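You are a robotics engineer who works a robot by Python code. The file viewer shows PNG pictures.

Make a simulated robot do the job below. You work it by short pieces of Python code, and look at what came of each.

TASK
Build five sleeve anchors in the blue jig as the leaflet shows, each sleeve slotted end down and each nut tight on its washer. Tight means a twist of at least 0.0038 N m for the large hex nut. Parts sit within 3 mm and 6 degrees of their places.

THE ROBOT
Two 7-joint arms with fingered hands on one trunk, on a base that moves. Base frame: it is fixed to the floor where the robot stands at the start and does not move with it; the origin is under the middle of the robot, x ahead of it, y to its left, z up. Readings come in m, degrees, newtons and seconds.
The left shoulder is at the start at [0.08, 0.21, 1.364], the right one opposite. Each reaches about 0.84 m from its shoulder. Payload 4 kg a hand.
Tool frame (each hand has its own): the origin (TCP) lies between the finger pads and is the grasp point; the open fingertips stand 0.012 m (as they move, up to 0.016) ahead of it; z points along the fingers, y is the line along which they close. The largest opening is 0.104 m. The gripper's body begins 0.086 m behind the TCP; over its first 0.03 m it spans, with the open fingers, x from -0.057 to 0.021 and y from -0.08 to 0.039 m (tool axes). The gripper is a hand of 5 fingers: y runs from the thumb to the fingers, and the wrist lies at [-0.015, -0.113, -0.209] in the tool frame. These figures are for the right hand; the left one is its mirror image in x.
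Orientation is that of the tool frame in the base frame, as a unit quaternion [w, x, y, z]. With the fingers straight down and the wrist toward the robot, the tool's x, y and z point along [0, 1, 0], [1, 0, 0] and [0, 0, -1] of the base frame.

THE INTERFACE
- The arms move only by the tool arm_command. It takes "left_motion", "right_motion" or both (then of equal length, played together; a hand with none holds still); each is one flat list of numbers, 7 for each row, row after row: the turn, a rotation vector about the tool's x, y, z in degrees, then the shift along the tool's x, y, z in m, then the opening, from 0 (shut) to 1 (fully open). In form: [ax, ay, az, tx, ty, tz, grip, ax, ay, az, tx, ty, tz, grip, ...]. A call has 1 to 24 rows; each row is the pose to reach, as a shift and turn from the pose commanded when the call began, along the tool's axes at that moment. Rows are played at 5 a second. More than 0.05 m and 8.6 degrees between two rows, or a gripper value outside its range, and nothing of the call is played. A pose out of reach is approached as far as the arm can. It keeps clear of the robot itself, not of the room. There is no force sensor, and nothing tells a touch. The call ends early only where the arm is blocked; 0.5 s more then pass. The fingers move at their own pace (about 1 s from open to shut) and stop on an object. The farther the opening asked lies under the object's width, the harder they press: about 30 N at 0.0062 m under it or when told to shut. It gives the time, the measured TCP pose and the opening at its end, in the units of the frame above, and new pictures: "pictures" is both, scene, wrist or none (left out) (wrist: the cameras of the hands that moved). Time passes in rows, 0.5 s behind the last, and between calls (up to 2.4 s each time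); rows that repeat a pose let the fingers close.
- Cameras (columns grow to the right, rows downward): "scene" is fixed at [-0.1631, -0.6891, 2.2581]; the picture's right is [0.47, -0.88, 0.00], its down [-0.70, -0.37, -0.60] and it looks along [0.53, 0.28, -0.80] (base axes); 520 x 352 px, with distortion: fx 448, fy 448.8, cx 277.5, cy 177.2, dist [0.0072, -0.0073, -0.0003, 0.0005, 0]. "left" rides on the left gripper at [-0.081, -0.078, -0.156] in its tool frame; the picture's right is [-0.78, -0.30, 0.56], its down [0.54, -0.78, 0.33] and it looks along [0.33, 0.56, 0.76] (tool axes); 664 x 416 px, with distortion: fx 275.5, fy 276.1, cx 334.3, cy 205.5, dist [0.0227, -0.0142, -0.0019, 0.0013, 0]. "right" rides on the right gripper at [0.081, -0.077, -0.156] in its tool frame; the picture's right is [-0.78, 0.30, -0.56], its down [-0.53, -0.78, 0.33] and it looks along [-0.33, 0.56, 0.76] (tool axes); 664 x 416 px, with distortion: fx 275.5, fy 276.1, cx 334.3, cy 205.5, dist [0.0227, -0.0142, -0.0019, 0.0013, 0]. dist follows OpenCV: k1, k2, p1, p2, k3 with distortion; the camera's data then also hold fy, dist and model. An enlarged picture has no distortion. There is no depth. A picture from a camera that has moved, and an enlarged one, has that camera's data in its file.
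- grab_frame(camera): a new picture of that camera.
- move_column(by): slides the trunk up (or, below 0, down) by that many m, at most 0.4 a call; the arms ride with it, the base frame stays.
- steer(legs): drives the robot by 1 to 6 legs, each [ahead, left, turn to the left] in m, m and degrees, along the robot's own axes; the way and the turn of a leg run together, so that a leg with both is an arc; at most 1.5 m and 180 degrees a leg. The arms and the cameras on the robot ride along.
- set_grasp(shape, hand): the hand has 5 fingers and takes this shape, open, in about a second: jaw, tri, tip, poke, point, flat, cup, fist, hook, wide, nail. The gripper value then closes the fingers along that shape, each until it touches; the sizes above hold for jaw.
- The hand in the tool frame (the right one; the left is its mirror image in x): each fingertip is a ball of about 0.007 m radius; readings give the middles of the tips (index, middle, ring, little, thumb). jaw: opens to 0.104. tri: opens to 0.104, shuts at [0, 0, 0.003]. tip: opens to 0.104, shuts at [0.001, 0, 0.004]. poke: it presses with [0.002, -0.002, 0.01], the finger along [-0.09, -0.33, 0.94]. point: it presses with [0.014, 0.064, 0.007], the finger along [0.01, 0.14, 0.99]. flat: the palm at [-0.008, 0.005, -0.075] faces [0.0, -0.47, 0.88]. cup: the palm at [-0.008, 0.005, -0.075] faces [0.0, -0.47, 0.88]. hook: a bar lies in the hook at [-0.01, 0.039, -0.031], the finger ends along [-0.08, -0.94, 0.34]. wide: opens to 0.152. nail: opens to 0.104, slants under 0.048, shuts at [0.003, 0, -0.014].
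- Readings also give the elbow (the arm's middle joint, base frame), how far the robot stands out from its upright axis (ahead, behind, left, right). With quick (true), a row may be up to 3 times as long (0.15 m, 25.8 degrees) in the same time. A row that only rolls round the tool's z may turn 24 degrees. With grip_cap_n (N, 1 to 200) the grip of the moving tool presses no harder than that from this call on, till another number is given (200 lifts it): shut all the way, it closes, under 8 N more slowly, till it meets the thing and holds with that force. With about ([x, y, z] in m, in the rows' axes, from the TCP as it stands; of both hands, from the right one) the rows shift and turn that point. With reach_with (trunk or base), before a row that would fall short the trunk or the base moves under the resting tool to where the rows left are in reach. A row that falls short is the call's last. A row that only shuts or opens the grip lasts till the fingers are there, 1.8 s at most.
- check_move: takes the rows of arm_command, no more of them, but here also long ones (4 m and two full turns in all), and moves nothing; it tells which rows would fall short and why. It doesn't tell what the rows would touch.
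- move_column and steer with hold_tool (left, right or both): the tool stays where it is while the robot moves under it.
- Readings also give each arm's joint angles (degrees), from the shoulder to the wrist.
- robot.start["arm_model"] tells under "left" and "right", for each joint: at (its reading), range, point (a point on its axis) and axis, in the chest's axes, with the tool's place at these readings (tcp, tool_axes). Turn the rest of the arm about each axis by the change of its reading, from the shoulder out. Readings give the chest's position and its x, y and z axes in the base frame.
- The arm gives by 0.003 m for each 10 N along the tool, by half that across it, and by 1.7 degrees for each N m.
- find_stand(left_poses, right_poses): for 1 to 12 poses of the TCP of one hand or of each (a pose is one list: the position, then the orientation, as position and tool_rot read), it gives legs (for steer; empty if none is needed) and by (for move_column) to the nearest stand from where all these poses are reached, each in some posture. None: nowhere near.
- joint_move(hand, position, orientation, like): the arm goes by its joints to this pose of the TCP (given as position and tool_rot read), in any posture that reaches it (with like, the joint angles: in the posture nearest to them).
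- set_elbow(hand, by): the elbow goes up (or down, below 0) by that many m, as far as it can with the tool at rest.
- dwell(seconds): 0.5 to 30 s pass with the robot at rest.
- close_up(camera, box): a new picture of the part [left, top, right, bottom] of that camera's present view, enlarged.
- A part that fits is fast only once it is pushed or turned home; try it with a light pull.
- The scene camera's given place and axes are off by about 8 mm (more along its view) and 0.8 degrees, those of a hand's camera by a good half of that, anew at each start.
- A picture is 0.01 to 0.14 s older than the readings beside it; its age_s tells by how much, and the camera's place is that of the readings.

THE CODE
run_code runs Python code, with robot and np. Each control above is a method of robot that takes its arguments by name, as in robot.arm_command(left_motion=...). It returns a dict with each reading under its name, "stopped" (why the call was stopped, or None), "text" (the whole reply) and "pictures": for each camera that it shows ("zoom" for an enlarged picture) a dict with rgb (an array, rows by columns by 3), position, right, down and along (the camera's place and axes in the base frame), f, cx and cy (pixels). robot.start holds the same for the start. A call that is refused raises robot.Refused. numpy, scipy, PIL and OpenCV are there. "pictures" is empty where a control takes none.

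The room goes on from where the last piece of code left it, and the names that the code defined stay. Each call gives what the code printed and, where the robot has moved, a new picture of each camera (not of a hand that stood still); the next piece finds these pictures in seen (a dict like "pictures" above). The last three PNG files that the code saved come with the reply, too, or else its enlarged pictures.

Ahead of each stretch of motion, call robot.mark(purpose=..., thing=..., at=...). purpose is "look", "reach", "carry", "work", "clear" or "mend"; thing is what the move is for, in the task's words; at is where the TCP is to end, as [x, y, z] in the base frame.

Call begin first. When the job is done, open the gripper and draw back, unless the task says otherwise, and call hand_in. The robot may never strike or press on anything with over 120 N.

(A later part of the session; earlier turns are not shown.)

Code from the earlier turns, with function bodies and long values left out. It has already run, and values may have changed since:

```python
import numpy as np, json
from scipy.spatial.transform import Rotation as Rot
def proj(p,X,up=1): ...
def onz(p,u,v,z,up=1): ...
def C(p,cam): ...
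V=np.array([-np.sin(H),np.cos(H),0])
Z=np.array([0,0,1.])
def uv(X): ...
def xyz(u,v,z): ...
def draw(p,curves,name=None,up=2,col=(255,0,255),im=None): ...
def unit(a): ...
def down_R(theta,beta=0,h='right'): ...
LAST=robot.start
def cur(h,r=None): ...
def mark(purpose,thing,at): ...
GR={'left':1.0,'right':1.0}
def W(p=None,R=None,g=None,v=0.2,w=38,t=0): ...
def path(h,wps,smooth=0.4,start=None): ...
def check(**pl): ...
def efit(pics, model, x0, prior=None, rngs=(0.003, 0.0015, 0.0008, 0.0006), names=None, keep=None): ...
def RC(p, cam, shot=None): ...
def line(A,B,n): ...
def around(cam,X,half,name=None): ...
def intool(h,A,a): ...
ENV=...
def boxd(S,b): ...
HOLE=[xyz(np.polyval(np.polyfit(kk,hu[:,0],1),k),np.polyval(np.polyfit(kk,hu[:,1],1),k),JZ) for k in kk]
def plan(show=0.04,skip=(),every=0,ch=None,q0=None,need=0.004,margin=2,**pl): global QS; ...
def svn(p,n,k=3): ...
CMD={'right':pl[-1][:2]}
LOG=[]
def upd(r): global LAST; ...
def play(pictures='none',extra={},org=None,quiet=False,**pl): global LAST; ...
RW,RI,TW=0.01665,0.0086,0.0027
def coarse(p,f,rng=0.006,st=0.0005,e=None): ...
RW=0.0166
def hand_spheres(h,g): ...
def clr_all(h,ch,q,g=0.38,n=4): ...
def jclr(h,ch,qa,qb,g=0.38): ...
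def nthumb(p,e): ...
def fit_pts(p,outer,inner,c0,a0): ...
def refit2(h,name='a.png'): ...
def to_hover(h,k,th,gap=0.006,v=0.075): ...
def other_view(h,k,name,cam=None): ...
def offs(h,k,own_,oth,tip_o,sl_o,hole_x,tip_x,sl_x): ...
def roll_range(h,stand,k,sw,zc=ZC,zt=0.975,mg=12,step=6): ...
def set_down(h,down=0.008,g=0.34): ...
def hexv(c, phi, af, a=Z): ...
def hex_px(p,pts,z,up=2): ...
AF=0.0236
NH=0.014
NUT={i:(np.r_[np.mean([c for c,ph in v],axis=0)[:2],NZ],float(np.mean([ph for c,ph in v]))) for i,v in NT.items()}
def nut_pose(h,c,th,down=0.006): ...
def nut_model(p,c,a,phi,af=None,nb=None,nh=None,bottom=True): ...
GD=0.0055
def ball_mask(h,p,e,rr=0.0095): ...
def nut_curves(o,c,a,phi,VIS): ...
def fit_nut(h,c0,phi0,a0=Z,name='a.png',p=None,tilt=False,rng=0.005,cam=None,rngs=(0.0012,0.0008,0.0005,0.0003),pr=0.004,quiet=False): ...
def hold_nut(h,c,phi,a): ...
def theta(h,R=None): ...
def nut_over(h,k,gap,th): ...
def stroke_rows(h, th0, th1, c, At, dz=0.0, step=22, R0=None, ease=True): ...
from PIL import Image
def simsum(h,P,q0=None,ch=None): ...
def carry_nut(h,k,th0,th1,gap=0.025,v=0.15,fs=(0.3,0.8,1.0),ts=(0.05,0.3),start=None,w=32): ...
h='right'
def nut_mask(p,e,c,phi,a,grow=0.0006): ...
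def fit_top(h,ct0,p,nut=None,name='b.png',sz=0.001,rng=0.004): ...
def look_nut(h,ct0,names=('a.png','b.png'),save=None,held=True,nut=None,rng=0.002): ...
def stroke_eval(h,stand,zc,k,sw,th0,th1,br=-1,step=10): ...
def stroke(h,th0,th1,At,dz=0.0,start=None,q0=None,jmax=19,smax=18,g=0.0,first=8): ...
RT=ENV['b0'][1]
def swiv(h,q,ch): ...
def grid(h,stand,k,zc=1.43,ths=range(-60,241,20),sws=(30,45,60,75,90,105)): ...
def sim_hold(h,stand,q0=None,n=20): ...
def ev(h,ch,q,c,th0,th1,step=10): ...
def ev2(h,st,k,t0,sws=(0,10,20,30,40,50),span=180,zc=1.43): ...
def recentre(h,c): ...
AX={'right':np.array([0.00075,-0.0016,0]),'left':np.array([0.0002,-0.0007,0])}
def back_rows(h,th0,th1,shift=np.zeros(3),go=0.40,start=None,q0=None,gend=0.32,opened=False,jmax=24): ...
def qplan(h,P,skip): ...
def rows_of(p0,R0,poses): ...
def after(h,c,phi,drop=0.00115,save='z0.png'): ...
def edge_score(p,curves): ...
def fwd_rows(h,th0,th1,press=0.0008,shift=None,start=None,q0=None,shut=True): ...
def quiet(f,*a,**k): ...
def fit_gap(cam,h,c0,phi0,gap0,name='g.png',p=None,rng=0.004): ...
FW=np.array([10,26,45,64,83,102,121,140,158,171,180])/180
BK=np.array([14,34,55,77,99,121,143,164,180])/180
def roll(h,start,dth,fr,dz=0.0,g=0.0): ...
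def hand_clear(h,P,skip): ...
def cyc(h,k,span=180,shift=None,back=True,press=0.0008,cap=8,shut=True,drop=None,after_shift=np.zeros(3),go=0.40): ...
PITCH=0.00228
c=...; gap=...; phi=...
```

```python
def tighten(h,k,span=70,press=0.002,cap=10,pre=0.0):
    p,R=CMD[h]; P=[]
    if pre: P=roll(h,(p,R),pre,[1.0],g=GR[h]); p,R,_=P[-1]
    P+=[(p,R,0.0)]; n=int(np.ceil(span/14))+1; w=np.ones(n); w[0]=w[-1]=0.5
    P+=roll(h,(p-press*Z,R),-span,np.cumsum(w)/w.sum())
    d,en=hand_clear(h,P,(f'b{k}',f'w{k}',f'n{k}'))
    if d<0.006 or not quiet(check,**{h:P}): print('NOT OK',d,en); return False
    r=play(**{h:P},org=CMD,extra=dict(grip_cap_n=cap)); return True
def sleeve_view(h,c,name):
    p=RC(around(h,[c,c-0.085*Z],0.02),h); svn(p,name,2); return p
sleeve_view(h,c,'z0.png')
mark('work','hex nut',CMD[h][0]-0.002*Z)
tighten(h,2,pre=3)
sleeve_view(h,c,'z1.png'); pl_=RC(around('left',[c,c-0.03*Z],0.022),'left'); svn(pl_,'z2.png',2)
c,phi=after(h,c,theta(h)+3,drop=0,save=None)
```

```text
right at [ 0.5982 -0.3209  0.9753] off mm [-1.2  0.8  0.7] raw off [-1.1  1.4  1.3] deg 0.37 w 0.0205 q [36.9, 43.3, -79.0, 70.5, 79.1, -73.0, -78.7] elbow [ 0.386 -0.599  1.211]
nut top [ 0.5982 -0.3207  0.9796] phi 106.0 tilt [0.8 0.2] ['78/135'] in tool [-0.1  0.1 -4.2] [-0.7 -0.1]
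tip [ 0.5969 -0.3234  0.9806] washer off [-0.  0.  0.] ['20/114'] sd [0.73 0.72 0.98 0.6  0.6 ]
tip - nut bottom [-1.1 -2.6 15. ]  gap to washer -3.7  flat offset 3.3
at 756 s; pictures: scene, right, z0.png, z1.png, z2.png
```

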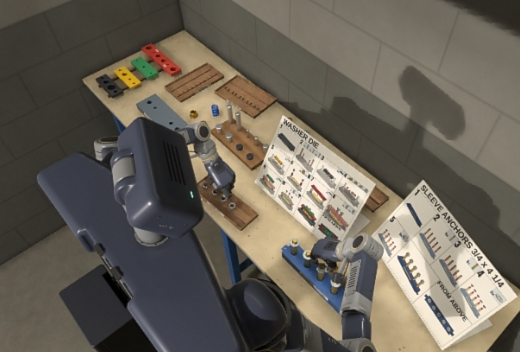

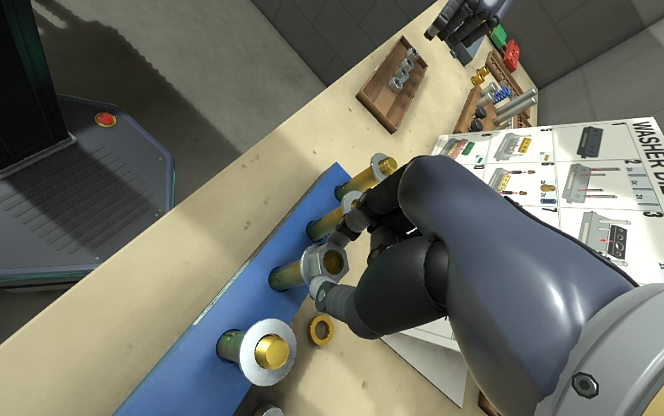

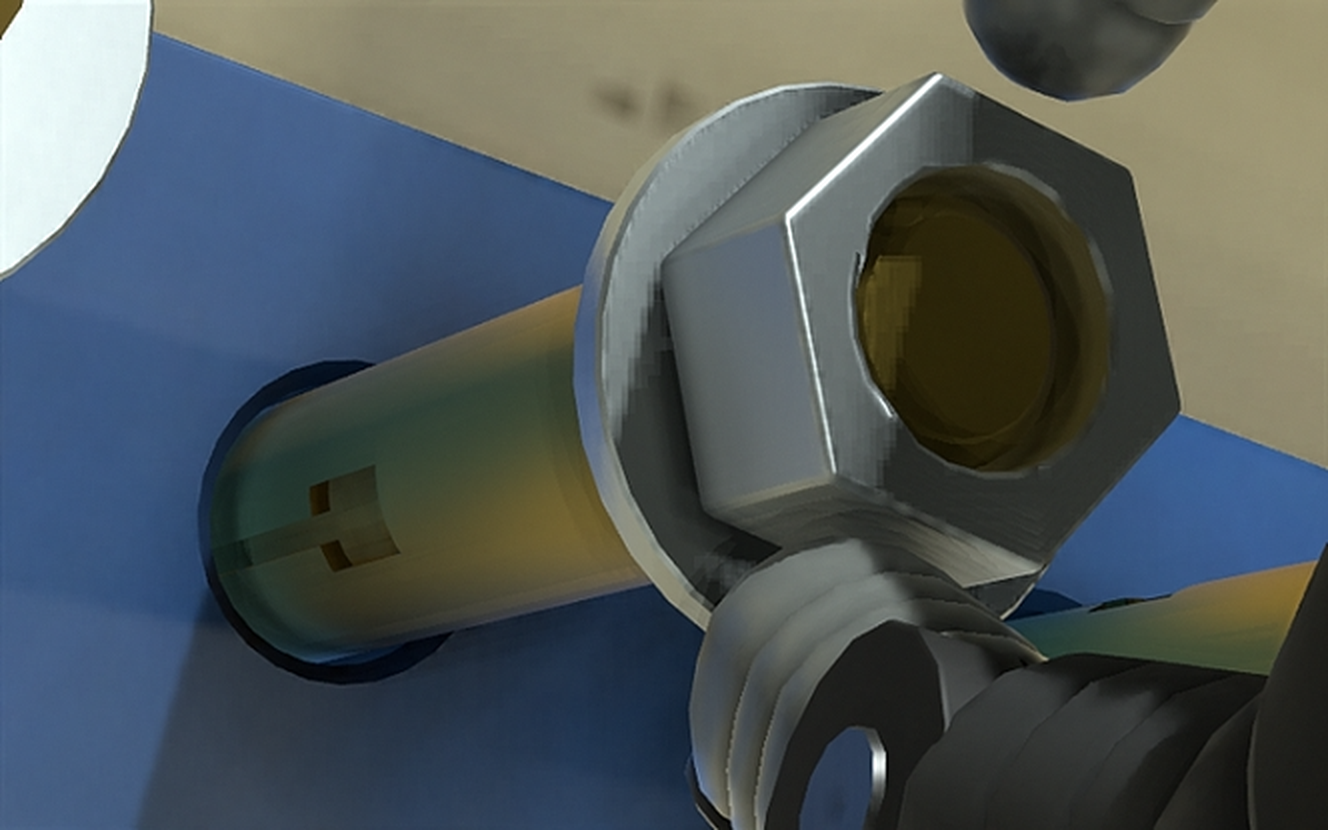

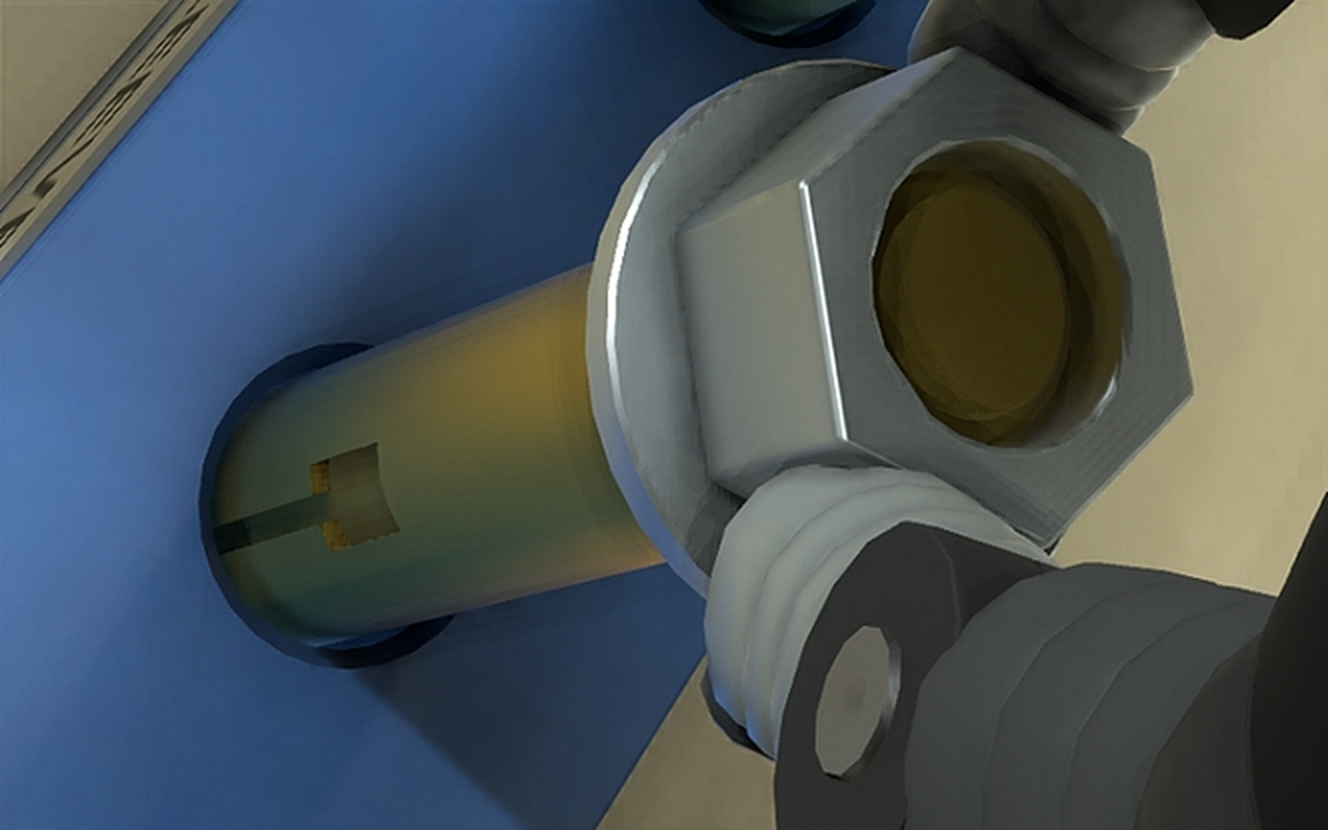

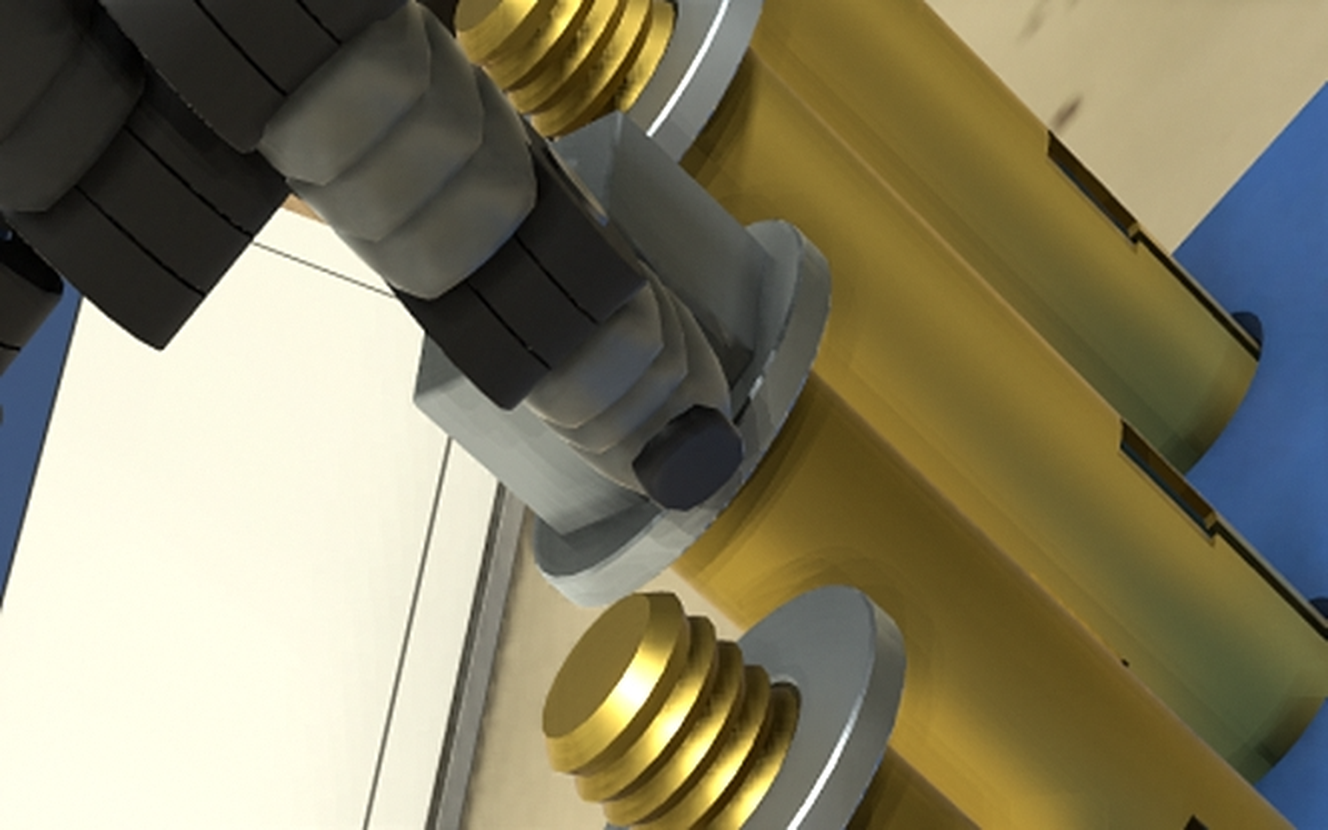

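```python
print(LAST['right_fingertips'])
tighten(h,2,span=40,press=0.0025,cap=16)
print(LAST['right_fingertips'])
sleeve_view(h,c,'z1.png'); pl_=RC(around('left',[c,c-0.03*Z],0.022),'left'); svn(pl_,'z2.png',2)
c,phi=after(h,c,theta(h)+3,drop=0,save=None)
```

```text
[[0.0008, 0.0148, 0.0039], [-0.0077, -0.0032, -0.0594], [-0.0242, -0.0045, -0.0647], [-0.0373, -0.0057, -0.0703], [0.0006, -0.0176, 0.0029]]
right at [ 0.5993 -0.3198  0.9738] off mm [-1.1  2.4  1.7] raw off [-1.9  2.1  2.7] deg 0.32 w 0.0199 q [54.9, 29.2, -85.8, 87.8, 51.4, -59.3, -38.9] elbow [ 0.305 -0.593  1.166]
[[0.0019, 0.0152, 0.0038], [-0.0077, -0.0032, -0.0594], [-0.0254, -0.0038, -0.0654], [-0.0373, -0.0057, -0.0703], [-0.0009, -0.0182, 0.0015]]
nut top [ 0.5992 -0.3202  0.9791] phi 73.1 tilt [-0.6 -0.7] ['84/135'] in tool [-0.1 -0.4 -5.3] [ 0.2 -0.6]
tip [ 0.5967 -0.3219  0.9808] washer off [0. 0. 0.] ['18/114'] sd [1.03 0.6  1.42 0.6  0.6 ]
tip - nut bottom [-2.6 -1.9 15.8]  gap to washer -4.5  flat offset 9.9
at 757 s; pictures: scene, right, z1.png, z2.png
```

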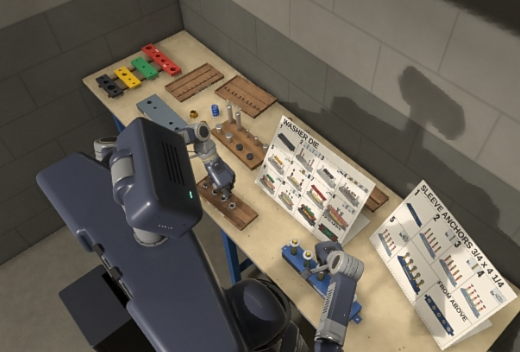

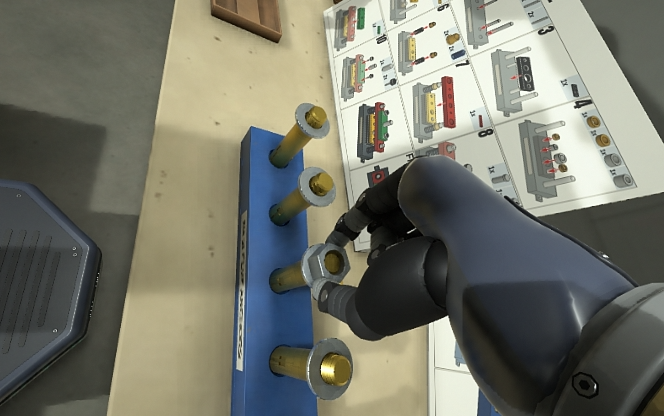

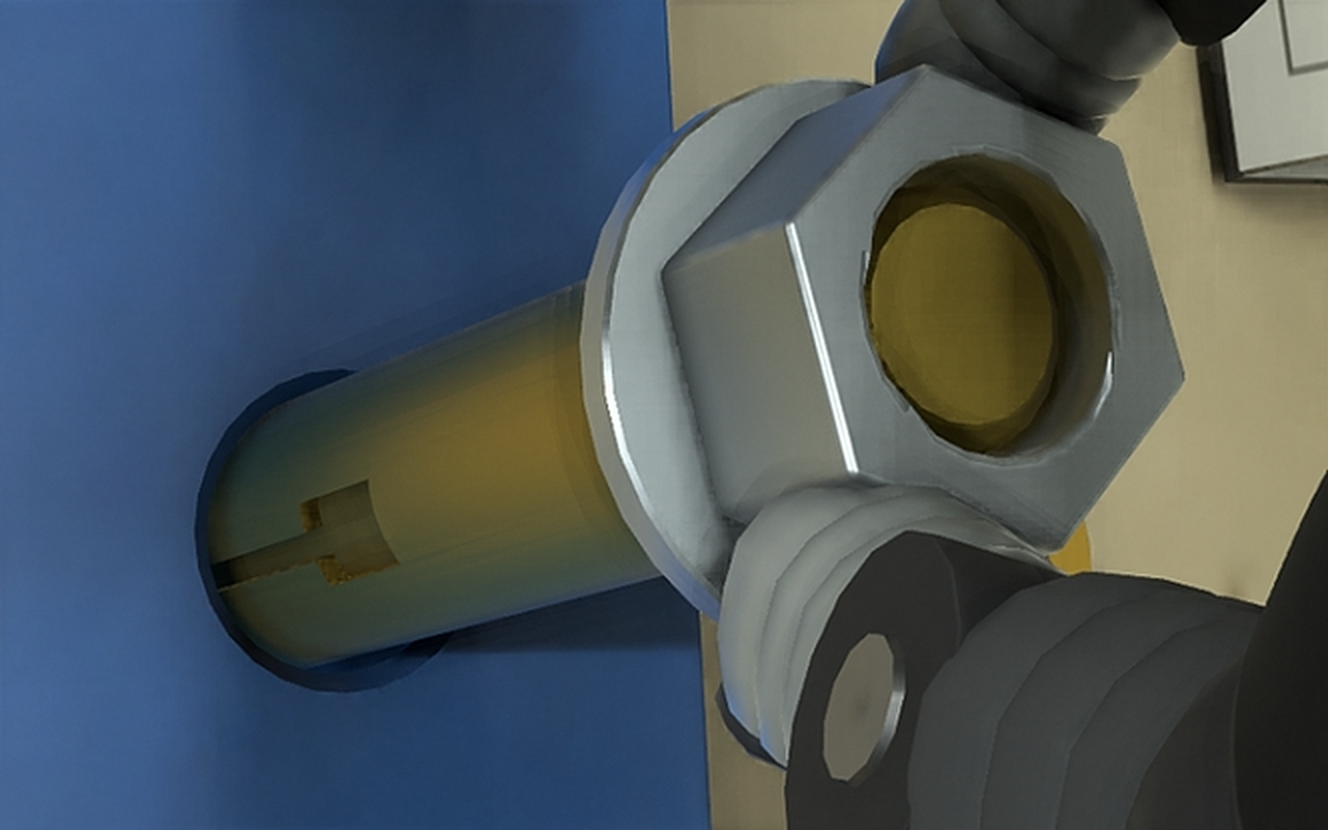

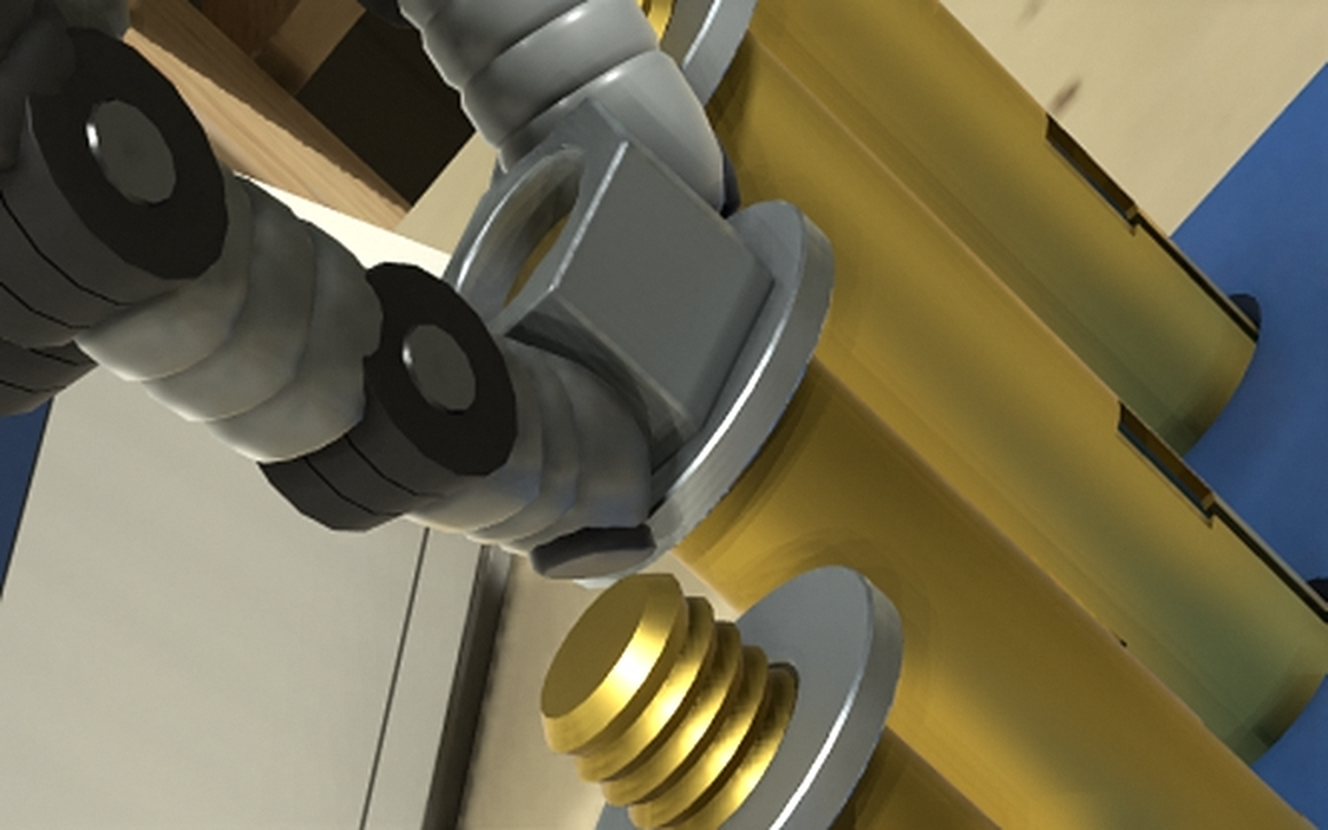

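```python
ENV['n2']=(np.r_[HOLE[2][:2],0.973],RT,np.array([0.0135,0.0135,0.007]))
print(NUT, GD)
p,R=CMD['right']; thR=theta('right',R); print(thR)
PARK=xyz(0.52,-0.66,1.0)
def release_rows(h,up=0.003,go=0.36):
    p,R=CMD[h]; p=p+up*Z; return [(p,R,0.0),(p,R,go)]
for thp in (60,80):
    Rl=release_rows('right'); p=Rl[-1][0]
    PR=Rl+path('right',[W(p+0.04*Z,v=0.1),W(p+0.06*Z-0.06*V,v=0.2),W(PARK+0.03*Z+0.08*V,down_R(thp),v=0.24),W(PARK,v=0.15)],start=Rl[-1])
    simsum('right',PR)
CMD['left']=(cur('left')[0],CMD['left'][1])
for i_,th in ((0,-30),(0,30),(1,-11),(1,-71)):
    pe,Re=nut_pose('left',NUT[i_][0] if isinstance(NUT[i_],tuple) else NUT[i_],th,GD)
    PL=path('left',[W(pe+0.05*Z,Re,g=0.5,v=0.15)],start=(*CMD['left'],1.0)); print(i_,th,end=' '); simsum('left',PL)
```

```text
{4: (array([ 0.5509, -0.1504,  0.8877]), 38.46961514032868), 3: (array([ 0.5696, -0.0976,  0.8877]), 21.96423989842192), 2: (array([ 0.5858, -0.0529,  0.8877]), 3.719165925965818), 1: (array([ 0.6006, -0.0107,  0.8877]), 48.93695294923855), 0: (array([0.6175, 0.0372, 0.8877]), 30.37959330969497)} 0.0055
62.99999999999997
15 rows end [ 97.  44. -81.  76.  81. -83. -86.] min|j6| 59.0 step 10.0 margin 7.0 j 1
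15 rows end [  87.   49.  -80.   68.   85.  -91. -102.] min|j6| 59.0 step 10.0 margin 17.0 j 1
0 -30 10 rows end [  89.   57. -101.   56.  108.  -48.  -78.] min|j6| 48.0 step 5.0 margin 18.0 j 1
0 30 18 rows end [ 102.   42. -102.   80.   25.  -41.   29.] min|j6| 25.0 step 17.0 margin 4.0 j 1
1 -11 13 rows end [  95.   59. -115.   76.   84.  -27.  -33.] min|j6| 27.0 step 11.0 margin 11.0 j 1
1 -71 5 rows end [  73.   59.  -98.   44.  112.  -71. -110.] min|j6| 71.0 step 6.0 margin 30.0 j 1
at 757 s; pictures: none, as the robot has not moved
```

```python
PARK=xyz(0.535,-0.655,1.0)
Rl=release_rows('right'); p=Rl[-1][0]
PR=Rl+path('right',[W(p+0.04*Z,v=0.1),W(p+0.06*Z-0.06*V,v=0.2),W(PARK+0.03*Z+0.08*V,down_R(82),v=0.24),W(PARK,v=0.15)],start=Rl[-1])
pe,Re=nut_pose('left',NUT[0][0],-29.6,GD)
mark('reach','hex nut',pe)
r=upd(robot.set_grasp(shape='tip',hand='left')); GR['left']=1.0; CMD['left']=(cur('left')[0],CMD['left'][1])
PL=path('left',[W(pe+0.05*Z,Re,g=0.5,v=0.12,w=26)],start=(*CMD['left'],1.0))
if plan(right=PR,left=PL,skip=(('right','b2'),('right','w2'),('right','n2'))):
    r=play(right=PR,left=PL,org=CMD)
    cN,phN,aN=fit_nut('left',NUT[0][0],NUT[0][1],name='a.png')
    pl_=RC(around('right',[xyz(0.596,-0.2,0.975),xyz(0.596,-0.45,0.9)],0.03),'right'); svn(pl_,'z2.png',2)
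```

```text
right 15 rows; end q [  83.   50.  -79.   66.   86.  -91. -103.] miss 0.0 limit margin 22.0 (j1 row 11) max step 11.0
left 14 rows; end q [  89.   57. -101.   56.  107.  -48.  -78.] miss 0.0 limit margin 18.0 (j1 row 13) max step 3.0
clearance: [('right hand w1', 14, 1), ('right hand b1', 15, 1), ('right hand w3', 17, 1), ('right hand b3', 18, 1), ('left hand nuttray', 38, 13)]
15 rows: every row is in reach
right at [ 0.5344 -0.6562  1.0001] off mm [-0.6 -1.2  0.1] raw off [-1.9  0.2  1.7] deg 0.25 w 0.039 q [84.1, 50.4, -79.8, 67.1, 86.0, -90.3, -102.5] elbow [ 0.243 -0.691  1.236]
left at [0.5701 0.242  0.9354] off mm [ 1.  -0.   0.2] raw off [ 1.   0.3 -0.3] deg 0.16 w 0.0513 q [89.0, 56.8, -100.4, 55.6, 106.7, -48.6, -77.9] elbow [0.219 0.212 1.267]
nut top [0.5705 0.2429 0.8778] phi 27.3 tilt [ 0. -0.] ['12/135'] in tool [ 1.  -0.  57.7] [-0.  -0.1]
at 761 s; pictures: scene, right, left, a.png, z2.png
```

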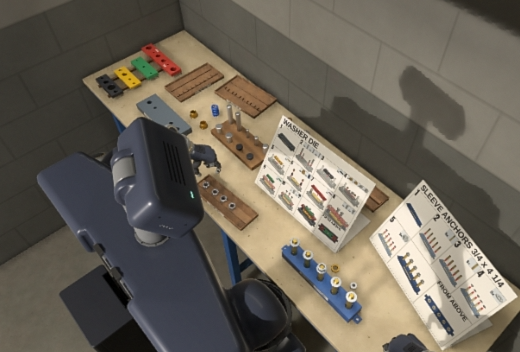

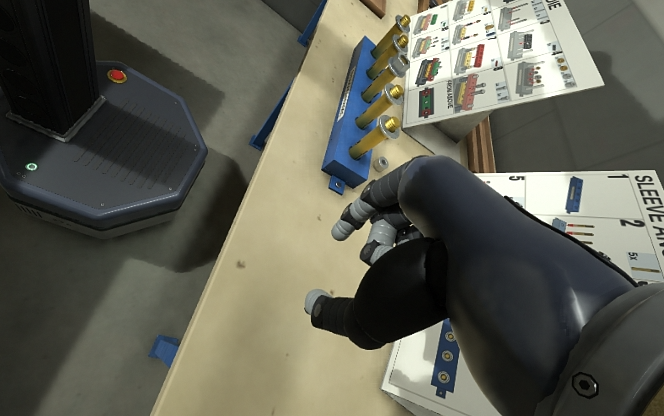

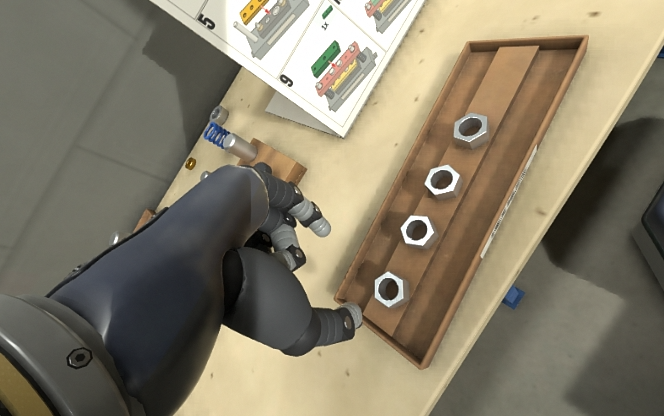

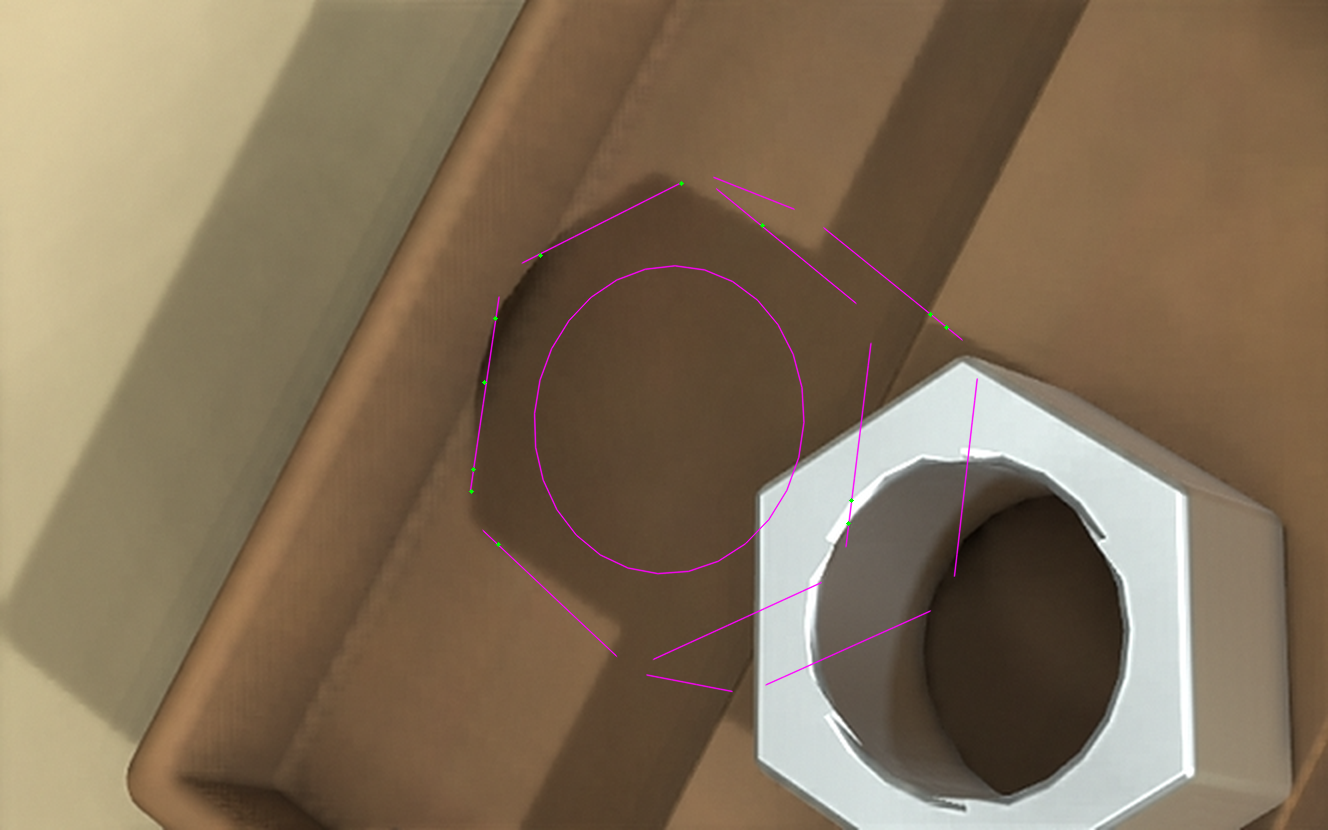

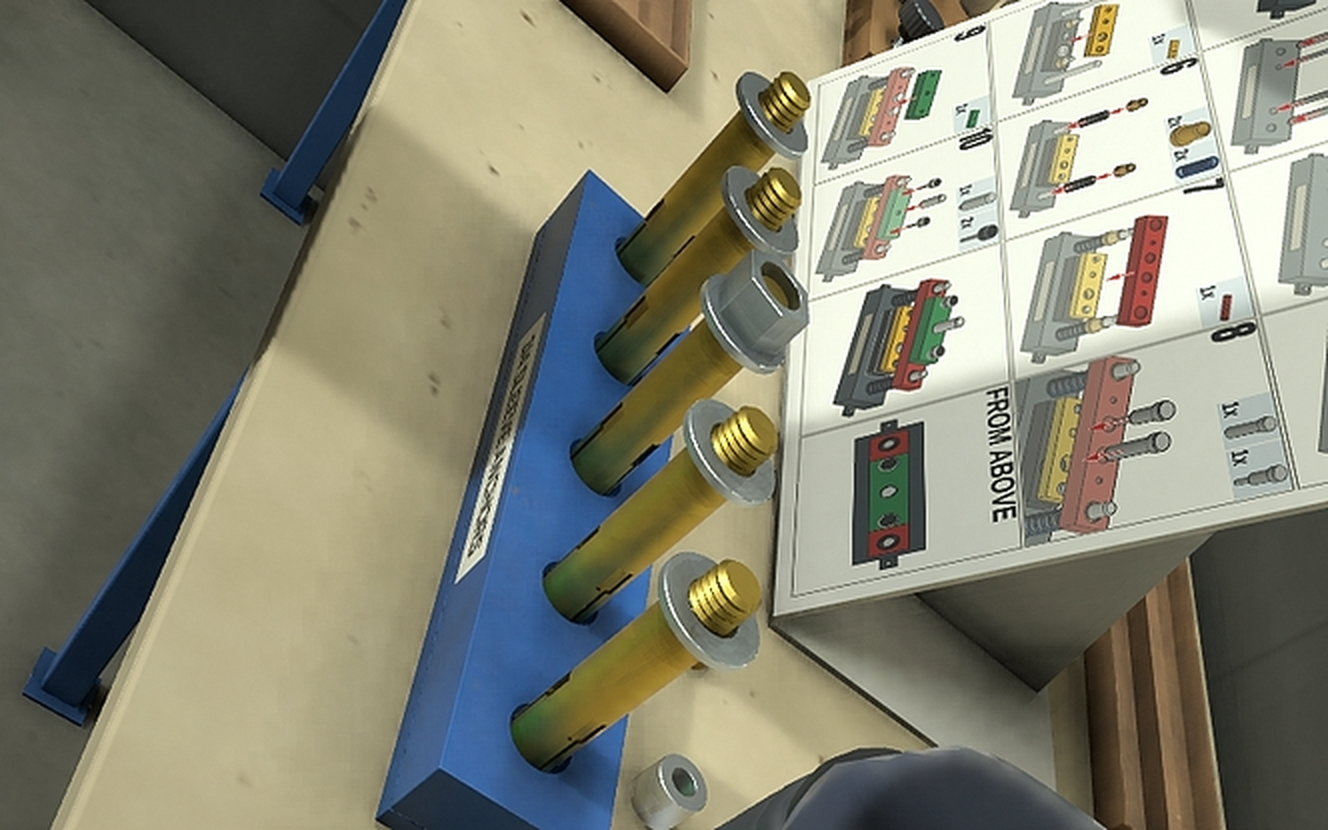

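```python
pL=C(robot.grab_frame(camera='left')['pictures']['left'],'left')
for i_,px in ((0,(389,288)),(1,(416,230)),(2,(440,180)),(3,(470,128))):
    X=onz(pL,*px,0.8877); print(i_,uv(X),'was',uv(NUT[i_][0]))
def boxc(b):
    c,R,hf=b; cs=[c+R@(hf*np.array([a,b_,1])) for a,b_ in ((1,1),(1,-1),(-1,-1),(-1,1),(1,1))]; return [line(cs[i],cs[i+1],12) for i in range(4)]
draw(pL,[NUT[i_][0] for i_ in range(5)]+boxc(ENV['nuttray']),'a.png')
pS=RC(around('scene',[NUT[0][0],NUT[4][0]],0.06),'scene'); draw(pS,[NUT[i_][0] for i_ in range(5)]+boxc(ENV['nuttray']),'b.png')
```

```text
0 [0.5453 0.2391 0.8877] was [0.5692 0.2422 0.8877]
1 [0.5516 0.19   0.8877] was [0.5693 0.1914 0.8877]
2 [0.5568 0.1464 0.8877] was [0.5696 0.1467 0.8877]
3 [0.5587 0.0993 0.8877] was [0.5693 0.0991 0.8877]
at 761 s; pictures: a.png, b.png
```

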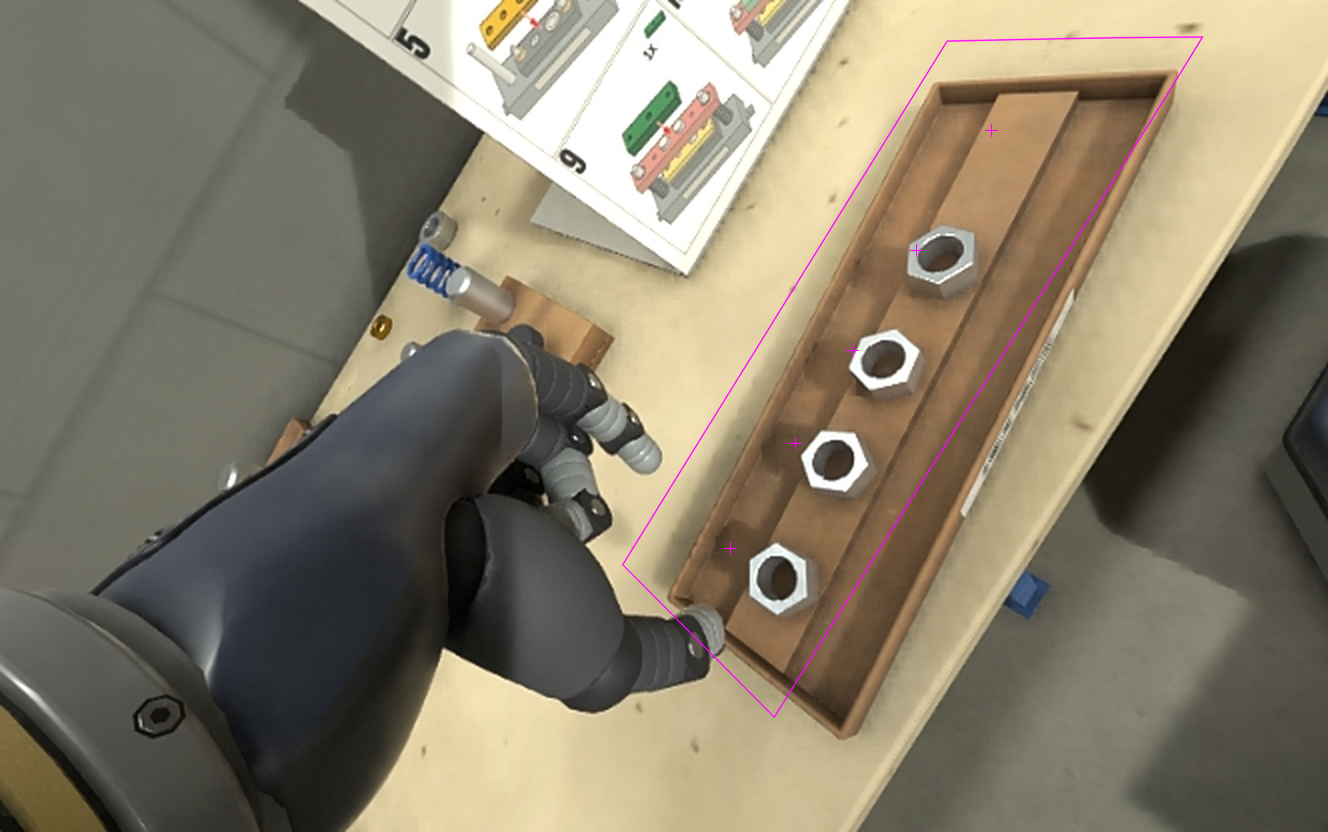

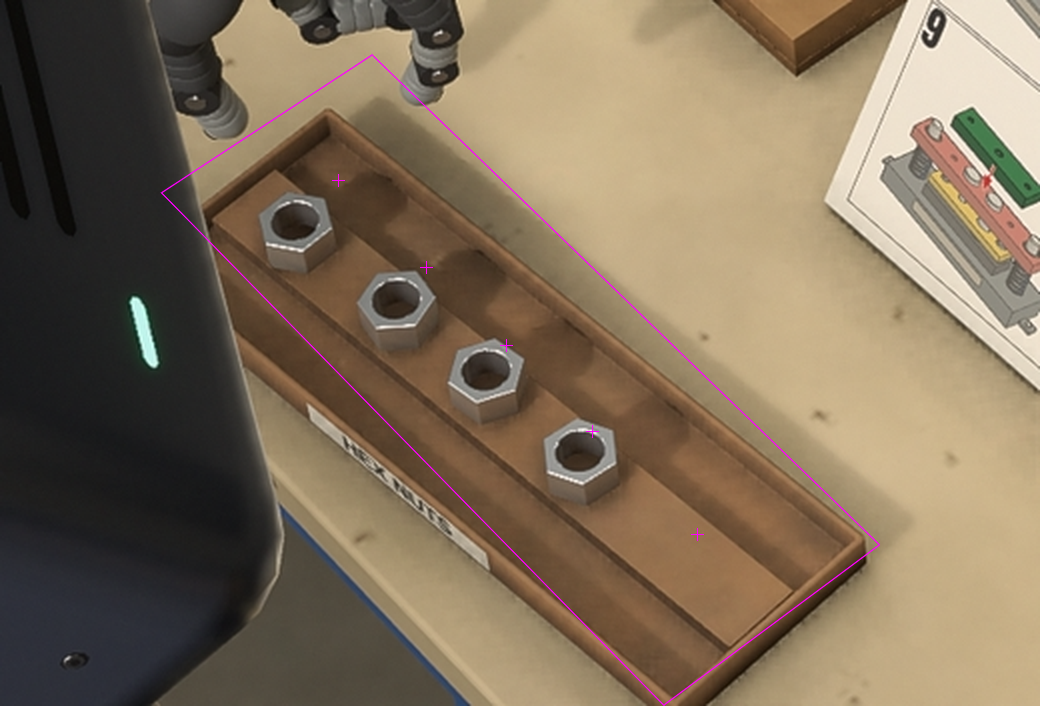

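```python
A0=robot.start['pictures']['scene']['rgb']; A1=np.array(Image.open('now_scene.png')); A2=robot.grab_frame(camera='scene')['pictures']['scene']['rgb']
pS0=RC(robot.start['pictures']['scene'],'scene'); ims=[]
for A in (A0,A1,A2):
    q_=dict(pS0); q_['rgb']=A; im=draw(q_,[NUT[i_][0] for i_ in range(5)],up=6); ims.append(im[160*6:240*6,185*6:265*6])
Image.fromarray(np.hstack(ims)).save('a.png')
```

```text
at 761 s; pictures: a.png
```

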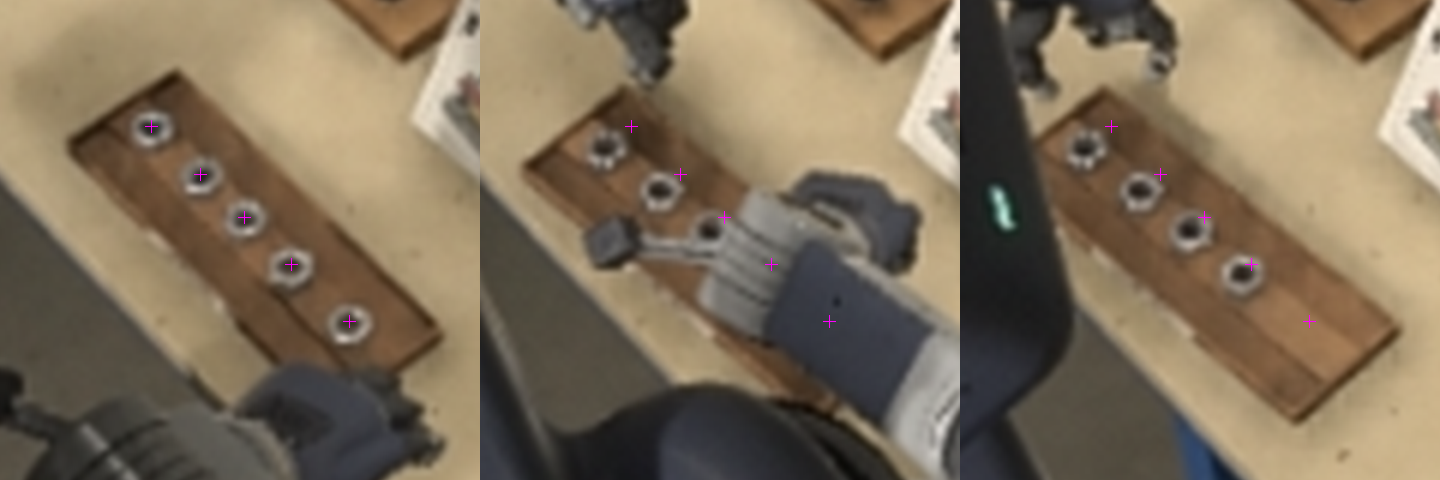

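```python
import os,glob,time
fs=sorted(glob.glob('*.png'),key=os.path.getmtime)
print([(f,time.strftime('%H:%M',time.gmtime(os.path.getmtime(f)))) for f in fs[-40:]])
G=globals(); ps=[(n,v) for n,v in list(G.items()) if isinstance(v,dict) and 'rgb' in v and 'position' in v]
for n,v in ps:
    try:
        q=proj(v,np.array([NUT[i_][0] for i_ in range(5)])); hh,ww=v['rgb'].shape[:2]; dep=(NUT[2][0]-v['position'])@v['along']
        vis=((q[:,0]>0)&(q[:,0]<ww)&(q[:,1]>0)&(q[:,1]<hh)).sum()
        if vis and dep>0: print(n,vis,uv(np.array(v['position'])).round(3),{k_:v[k_] for k_ in v if k_ in('time_s','age_s','file')})
    except Exception as e: pass
print([(round(l[0],1),l[1],uv(l[3]).round(3)) for l in LOG if 640<l[0]<675])
```

```text
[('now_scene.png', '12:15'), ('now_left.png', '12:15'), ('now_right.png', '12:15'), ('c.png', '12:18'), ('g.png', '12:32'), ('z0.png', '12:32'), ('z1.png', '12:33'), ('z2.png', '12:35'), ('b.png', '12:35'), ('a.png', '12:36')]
z5 5 [ 0.078 -0.704  2.258] {'age_s': 0.096}
zl1 5 [0.492 0.148 1.274] {'age_s': 0.099}
zr1 5 [ 0.3   -0.101  1.264] {'age_s': 0.078}
s 5 [ 0.078 -0.704  2.258] {'age_s': 0.09}
z8 5 [ 0.078 -0.704  2.258] {'age_s': 0.096}
z9 5 [ 0.078 -0.704  2.258] {'age_s': 0.096}
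zr3 2 [ 0.3   -0.101  1.264] {'age_s': 0.078}
sc 5 [ 0.076 -0.705  2.259] {'age_s': 0.096}
Z8 5 [ 0.076 -0.705  2.259] {'age_s': 0.096}
Z9 5 [ 0.081 -0.703  2.252] {'age_s': 0.096}
ZR3 2 [ 0.301 -0.1    1.263] {'age_s': 0.078}
ZL1 5 [0.492 0.146 1.275] {'age_s': 0.099}
pL 5 [0.461 0.204 1.094] {'age_s': 0.085}
rc_raw 2 [1.028 0.516 1.069] {'age_s': 0.067}
Rcd 1 [1.029 0.512 1.069] {'age_s': 0.067}
ln_raw 2 [ 0.438 -0.381  1.026] {'age_s': 0.085}
ln2_raw 2 [ 0.421 -0.042  1.216] {'age_s': 0.098}
sn_raw 5 [ 0.078 -0.704  2.258] {'age_s': 0.095}
ln3_raw 5 [ 0.476 -0.149  1.284] {'age_s': 0.067}
sn3_raw 5 [ 0.078 -0.704  2.258] {'age_s': 0.081}
pf 1 [0.875 0.002 1.323] {'age_s': 0.088}
p0s 5 [ 0.08  -0.702  2.253] {'age_s': 0.096}
s0 5 [ 0.078 -0.704  2.258] {'age_s': 0.096}
s1 5 [ 0.078 -0.704  2.258] {'age_s': 0.094}
m2 1 [ 0.902 -0.234  1.025] {'age_s': 0.076}
picl 5 [0.574 0.156 1.325] {'age_s': 0.097}
pS 5 [ 0.08  -0.702  2.253] {'age_s': 0.082}
pS0 5 [ 0.08  -0.702  2.253] {'age_s': 0.096}
q_ 5 [ 0.08  -0.702  2.253] {'age_s': 0.096}
[(640.5, 'left', array([ 0.96 , -0.191,  0.86 ])), (640.5, 'right', array([ 0.788, -0.591,  1.173])), (642.0, 'left', array([ 0.961, -0.193,  0.876])), (642.0, 'right', array([ 0.788, -0.591,  1.172])), (643.7, 'left', array([ 0.981, -0.191,  0.941])), (643.7, 'right', array([ 0.788, -0.591,  1.172])), (645.2, 'left', array([ 0.979, -0.189,  1.035])), (645.2, 'right', array([ 0.788, -0.591,  1.173])), (648.6, 'left', array([ 0.935, -0.172,  1.166])), (648.6, 'right', array([ 0.788, -0.591,  1.172])), (651.3, 'left', array([0.602, 0.067, 1.167])), (651.3, 'right', array([ 0.572, -0.379,  1.172])), (658.5, 'left', array([ 0.601, -0.325,  0.975])), (658.5, 'right', array([ 0.571, -0.379,  1.171])), (660.2, 'left', array([ 0.598, -0.322,  0.967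])), (660.2, 'right', array([ 0.571, -0.379,  1.171])), (662.9, 'left', array([ 0.599, -0.323,  0.995])), (662.9, 'right', array([ 0.571, -0.379,  1.171])), (667.4, 'left', array([0.57 , 0.242, 0.958])), (667.4, 'right', array([0.573, 0.042, 0.931])), (668.3, 'left', array([0.57 , 0.242, 0.958])), (668.3, 'right', array([0.572, 0.043, 0.93 ])), (670.3, 'left', array([0.57 , 0.242, 0.958])), (670.3, 'right', array([0.571, 0.041, 0.882])), (671.4, 'left', array([0.57 , 0.242, 0.958])), (671.4, 'right', array([0.572, 0.042, 0.882])), (672.6, 'left', array([0.57 , 0.242, 0.958])), (672.6, 'right', array([0.571, 0.043, 0.901]))]
at 761 s; pictures: none, as the robot has not moved
```

```python
for i_,px in ((3,(470,128)),(2,(440,180)),(1,(416,230)),(0,(389,288))):
    X=onz(pL,*px,0.8877); cN,phN,aN=fit_nut('left',X,NUT[i_][1]+6,name='a.png' if i_==0 else None,pr=0.002); NUT[i_]=(cN,phN)
cs=[onz(pL,*px,0.874,2) for px in ((937,86),(1174,72),(848,738),(668,600))]; print([uv(x).round(3) for x in cs])
Rt_=Rot.from_rotvec(np.radians(6)*Z).as_matrix()@RT; cc=np.mean(cs,0); print(ENV['nuttray'])
ENV['nuttray']=(np.r_[cc[:2],ENV['nuttray'][0][2]],Rt_,ENV['nuttray'][2])
draw(pL,[NUT[i_][0] for i_ in range(4)]+boxc(ENV['nuttray']),'b.png')
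```

```text
nut top [0.5609 0.0967 0.8848] phi 26.6 tilt [0. 0.] ['92/135'] in tool [-130.7   64.1   50.6] [-0.  -0.1]
nut top [0.5581 0.1443 0.8833] phi 8.9 tilt [-0.  0.] ['87/135'] in tool [-90.8  38.1  52.1] [-0.  -0.1]
nut top [0.5529 0.1895 0.884 ] phi 52.4 tilt [-0. -0.] ['75/135'] in tool [-54.1  11.1  51.5] [-0.  -0.1]
nut top [0.5475 0.2408 0.8828] phi 35.2 tilt [ 0. -0.] ['81/135'] in tool [-12.3 -18.9  52.7] [-0.  -0.1]
[array([0.612, 0.012, 0.874]), array([0.526, 0.003, 0.874]), array([0.499, 0.271, 0.874]), array([0.589, 0.281, 0.874])]
(array([ 0.5802, -0.058 ,  0.8733]), array([[ 0.9421,  0.3355,  0.    ],
       [-0.3355,  0.9421,  0.    ],
       [ 0.    ,  0.    ,  1.    ]]), array([0.046 , 0.14  , 0.0137]))
at 761 s; pictures: a.png, b.png
```

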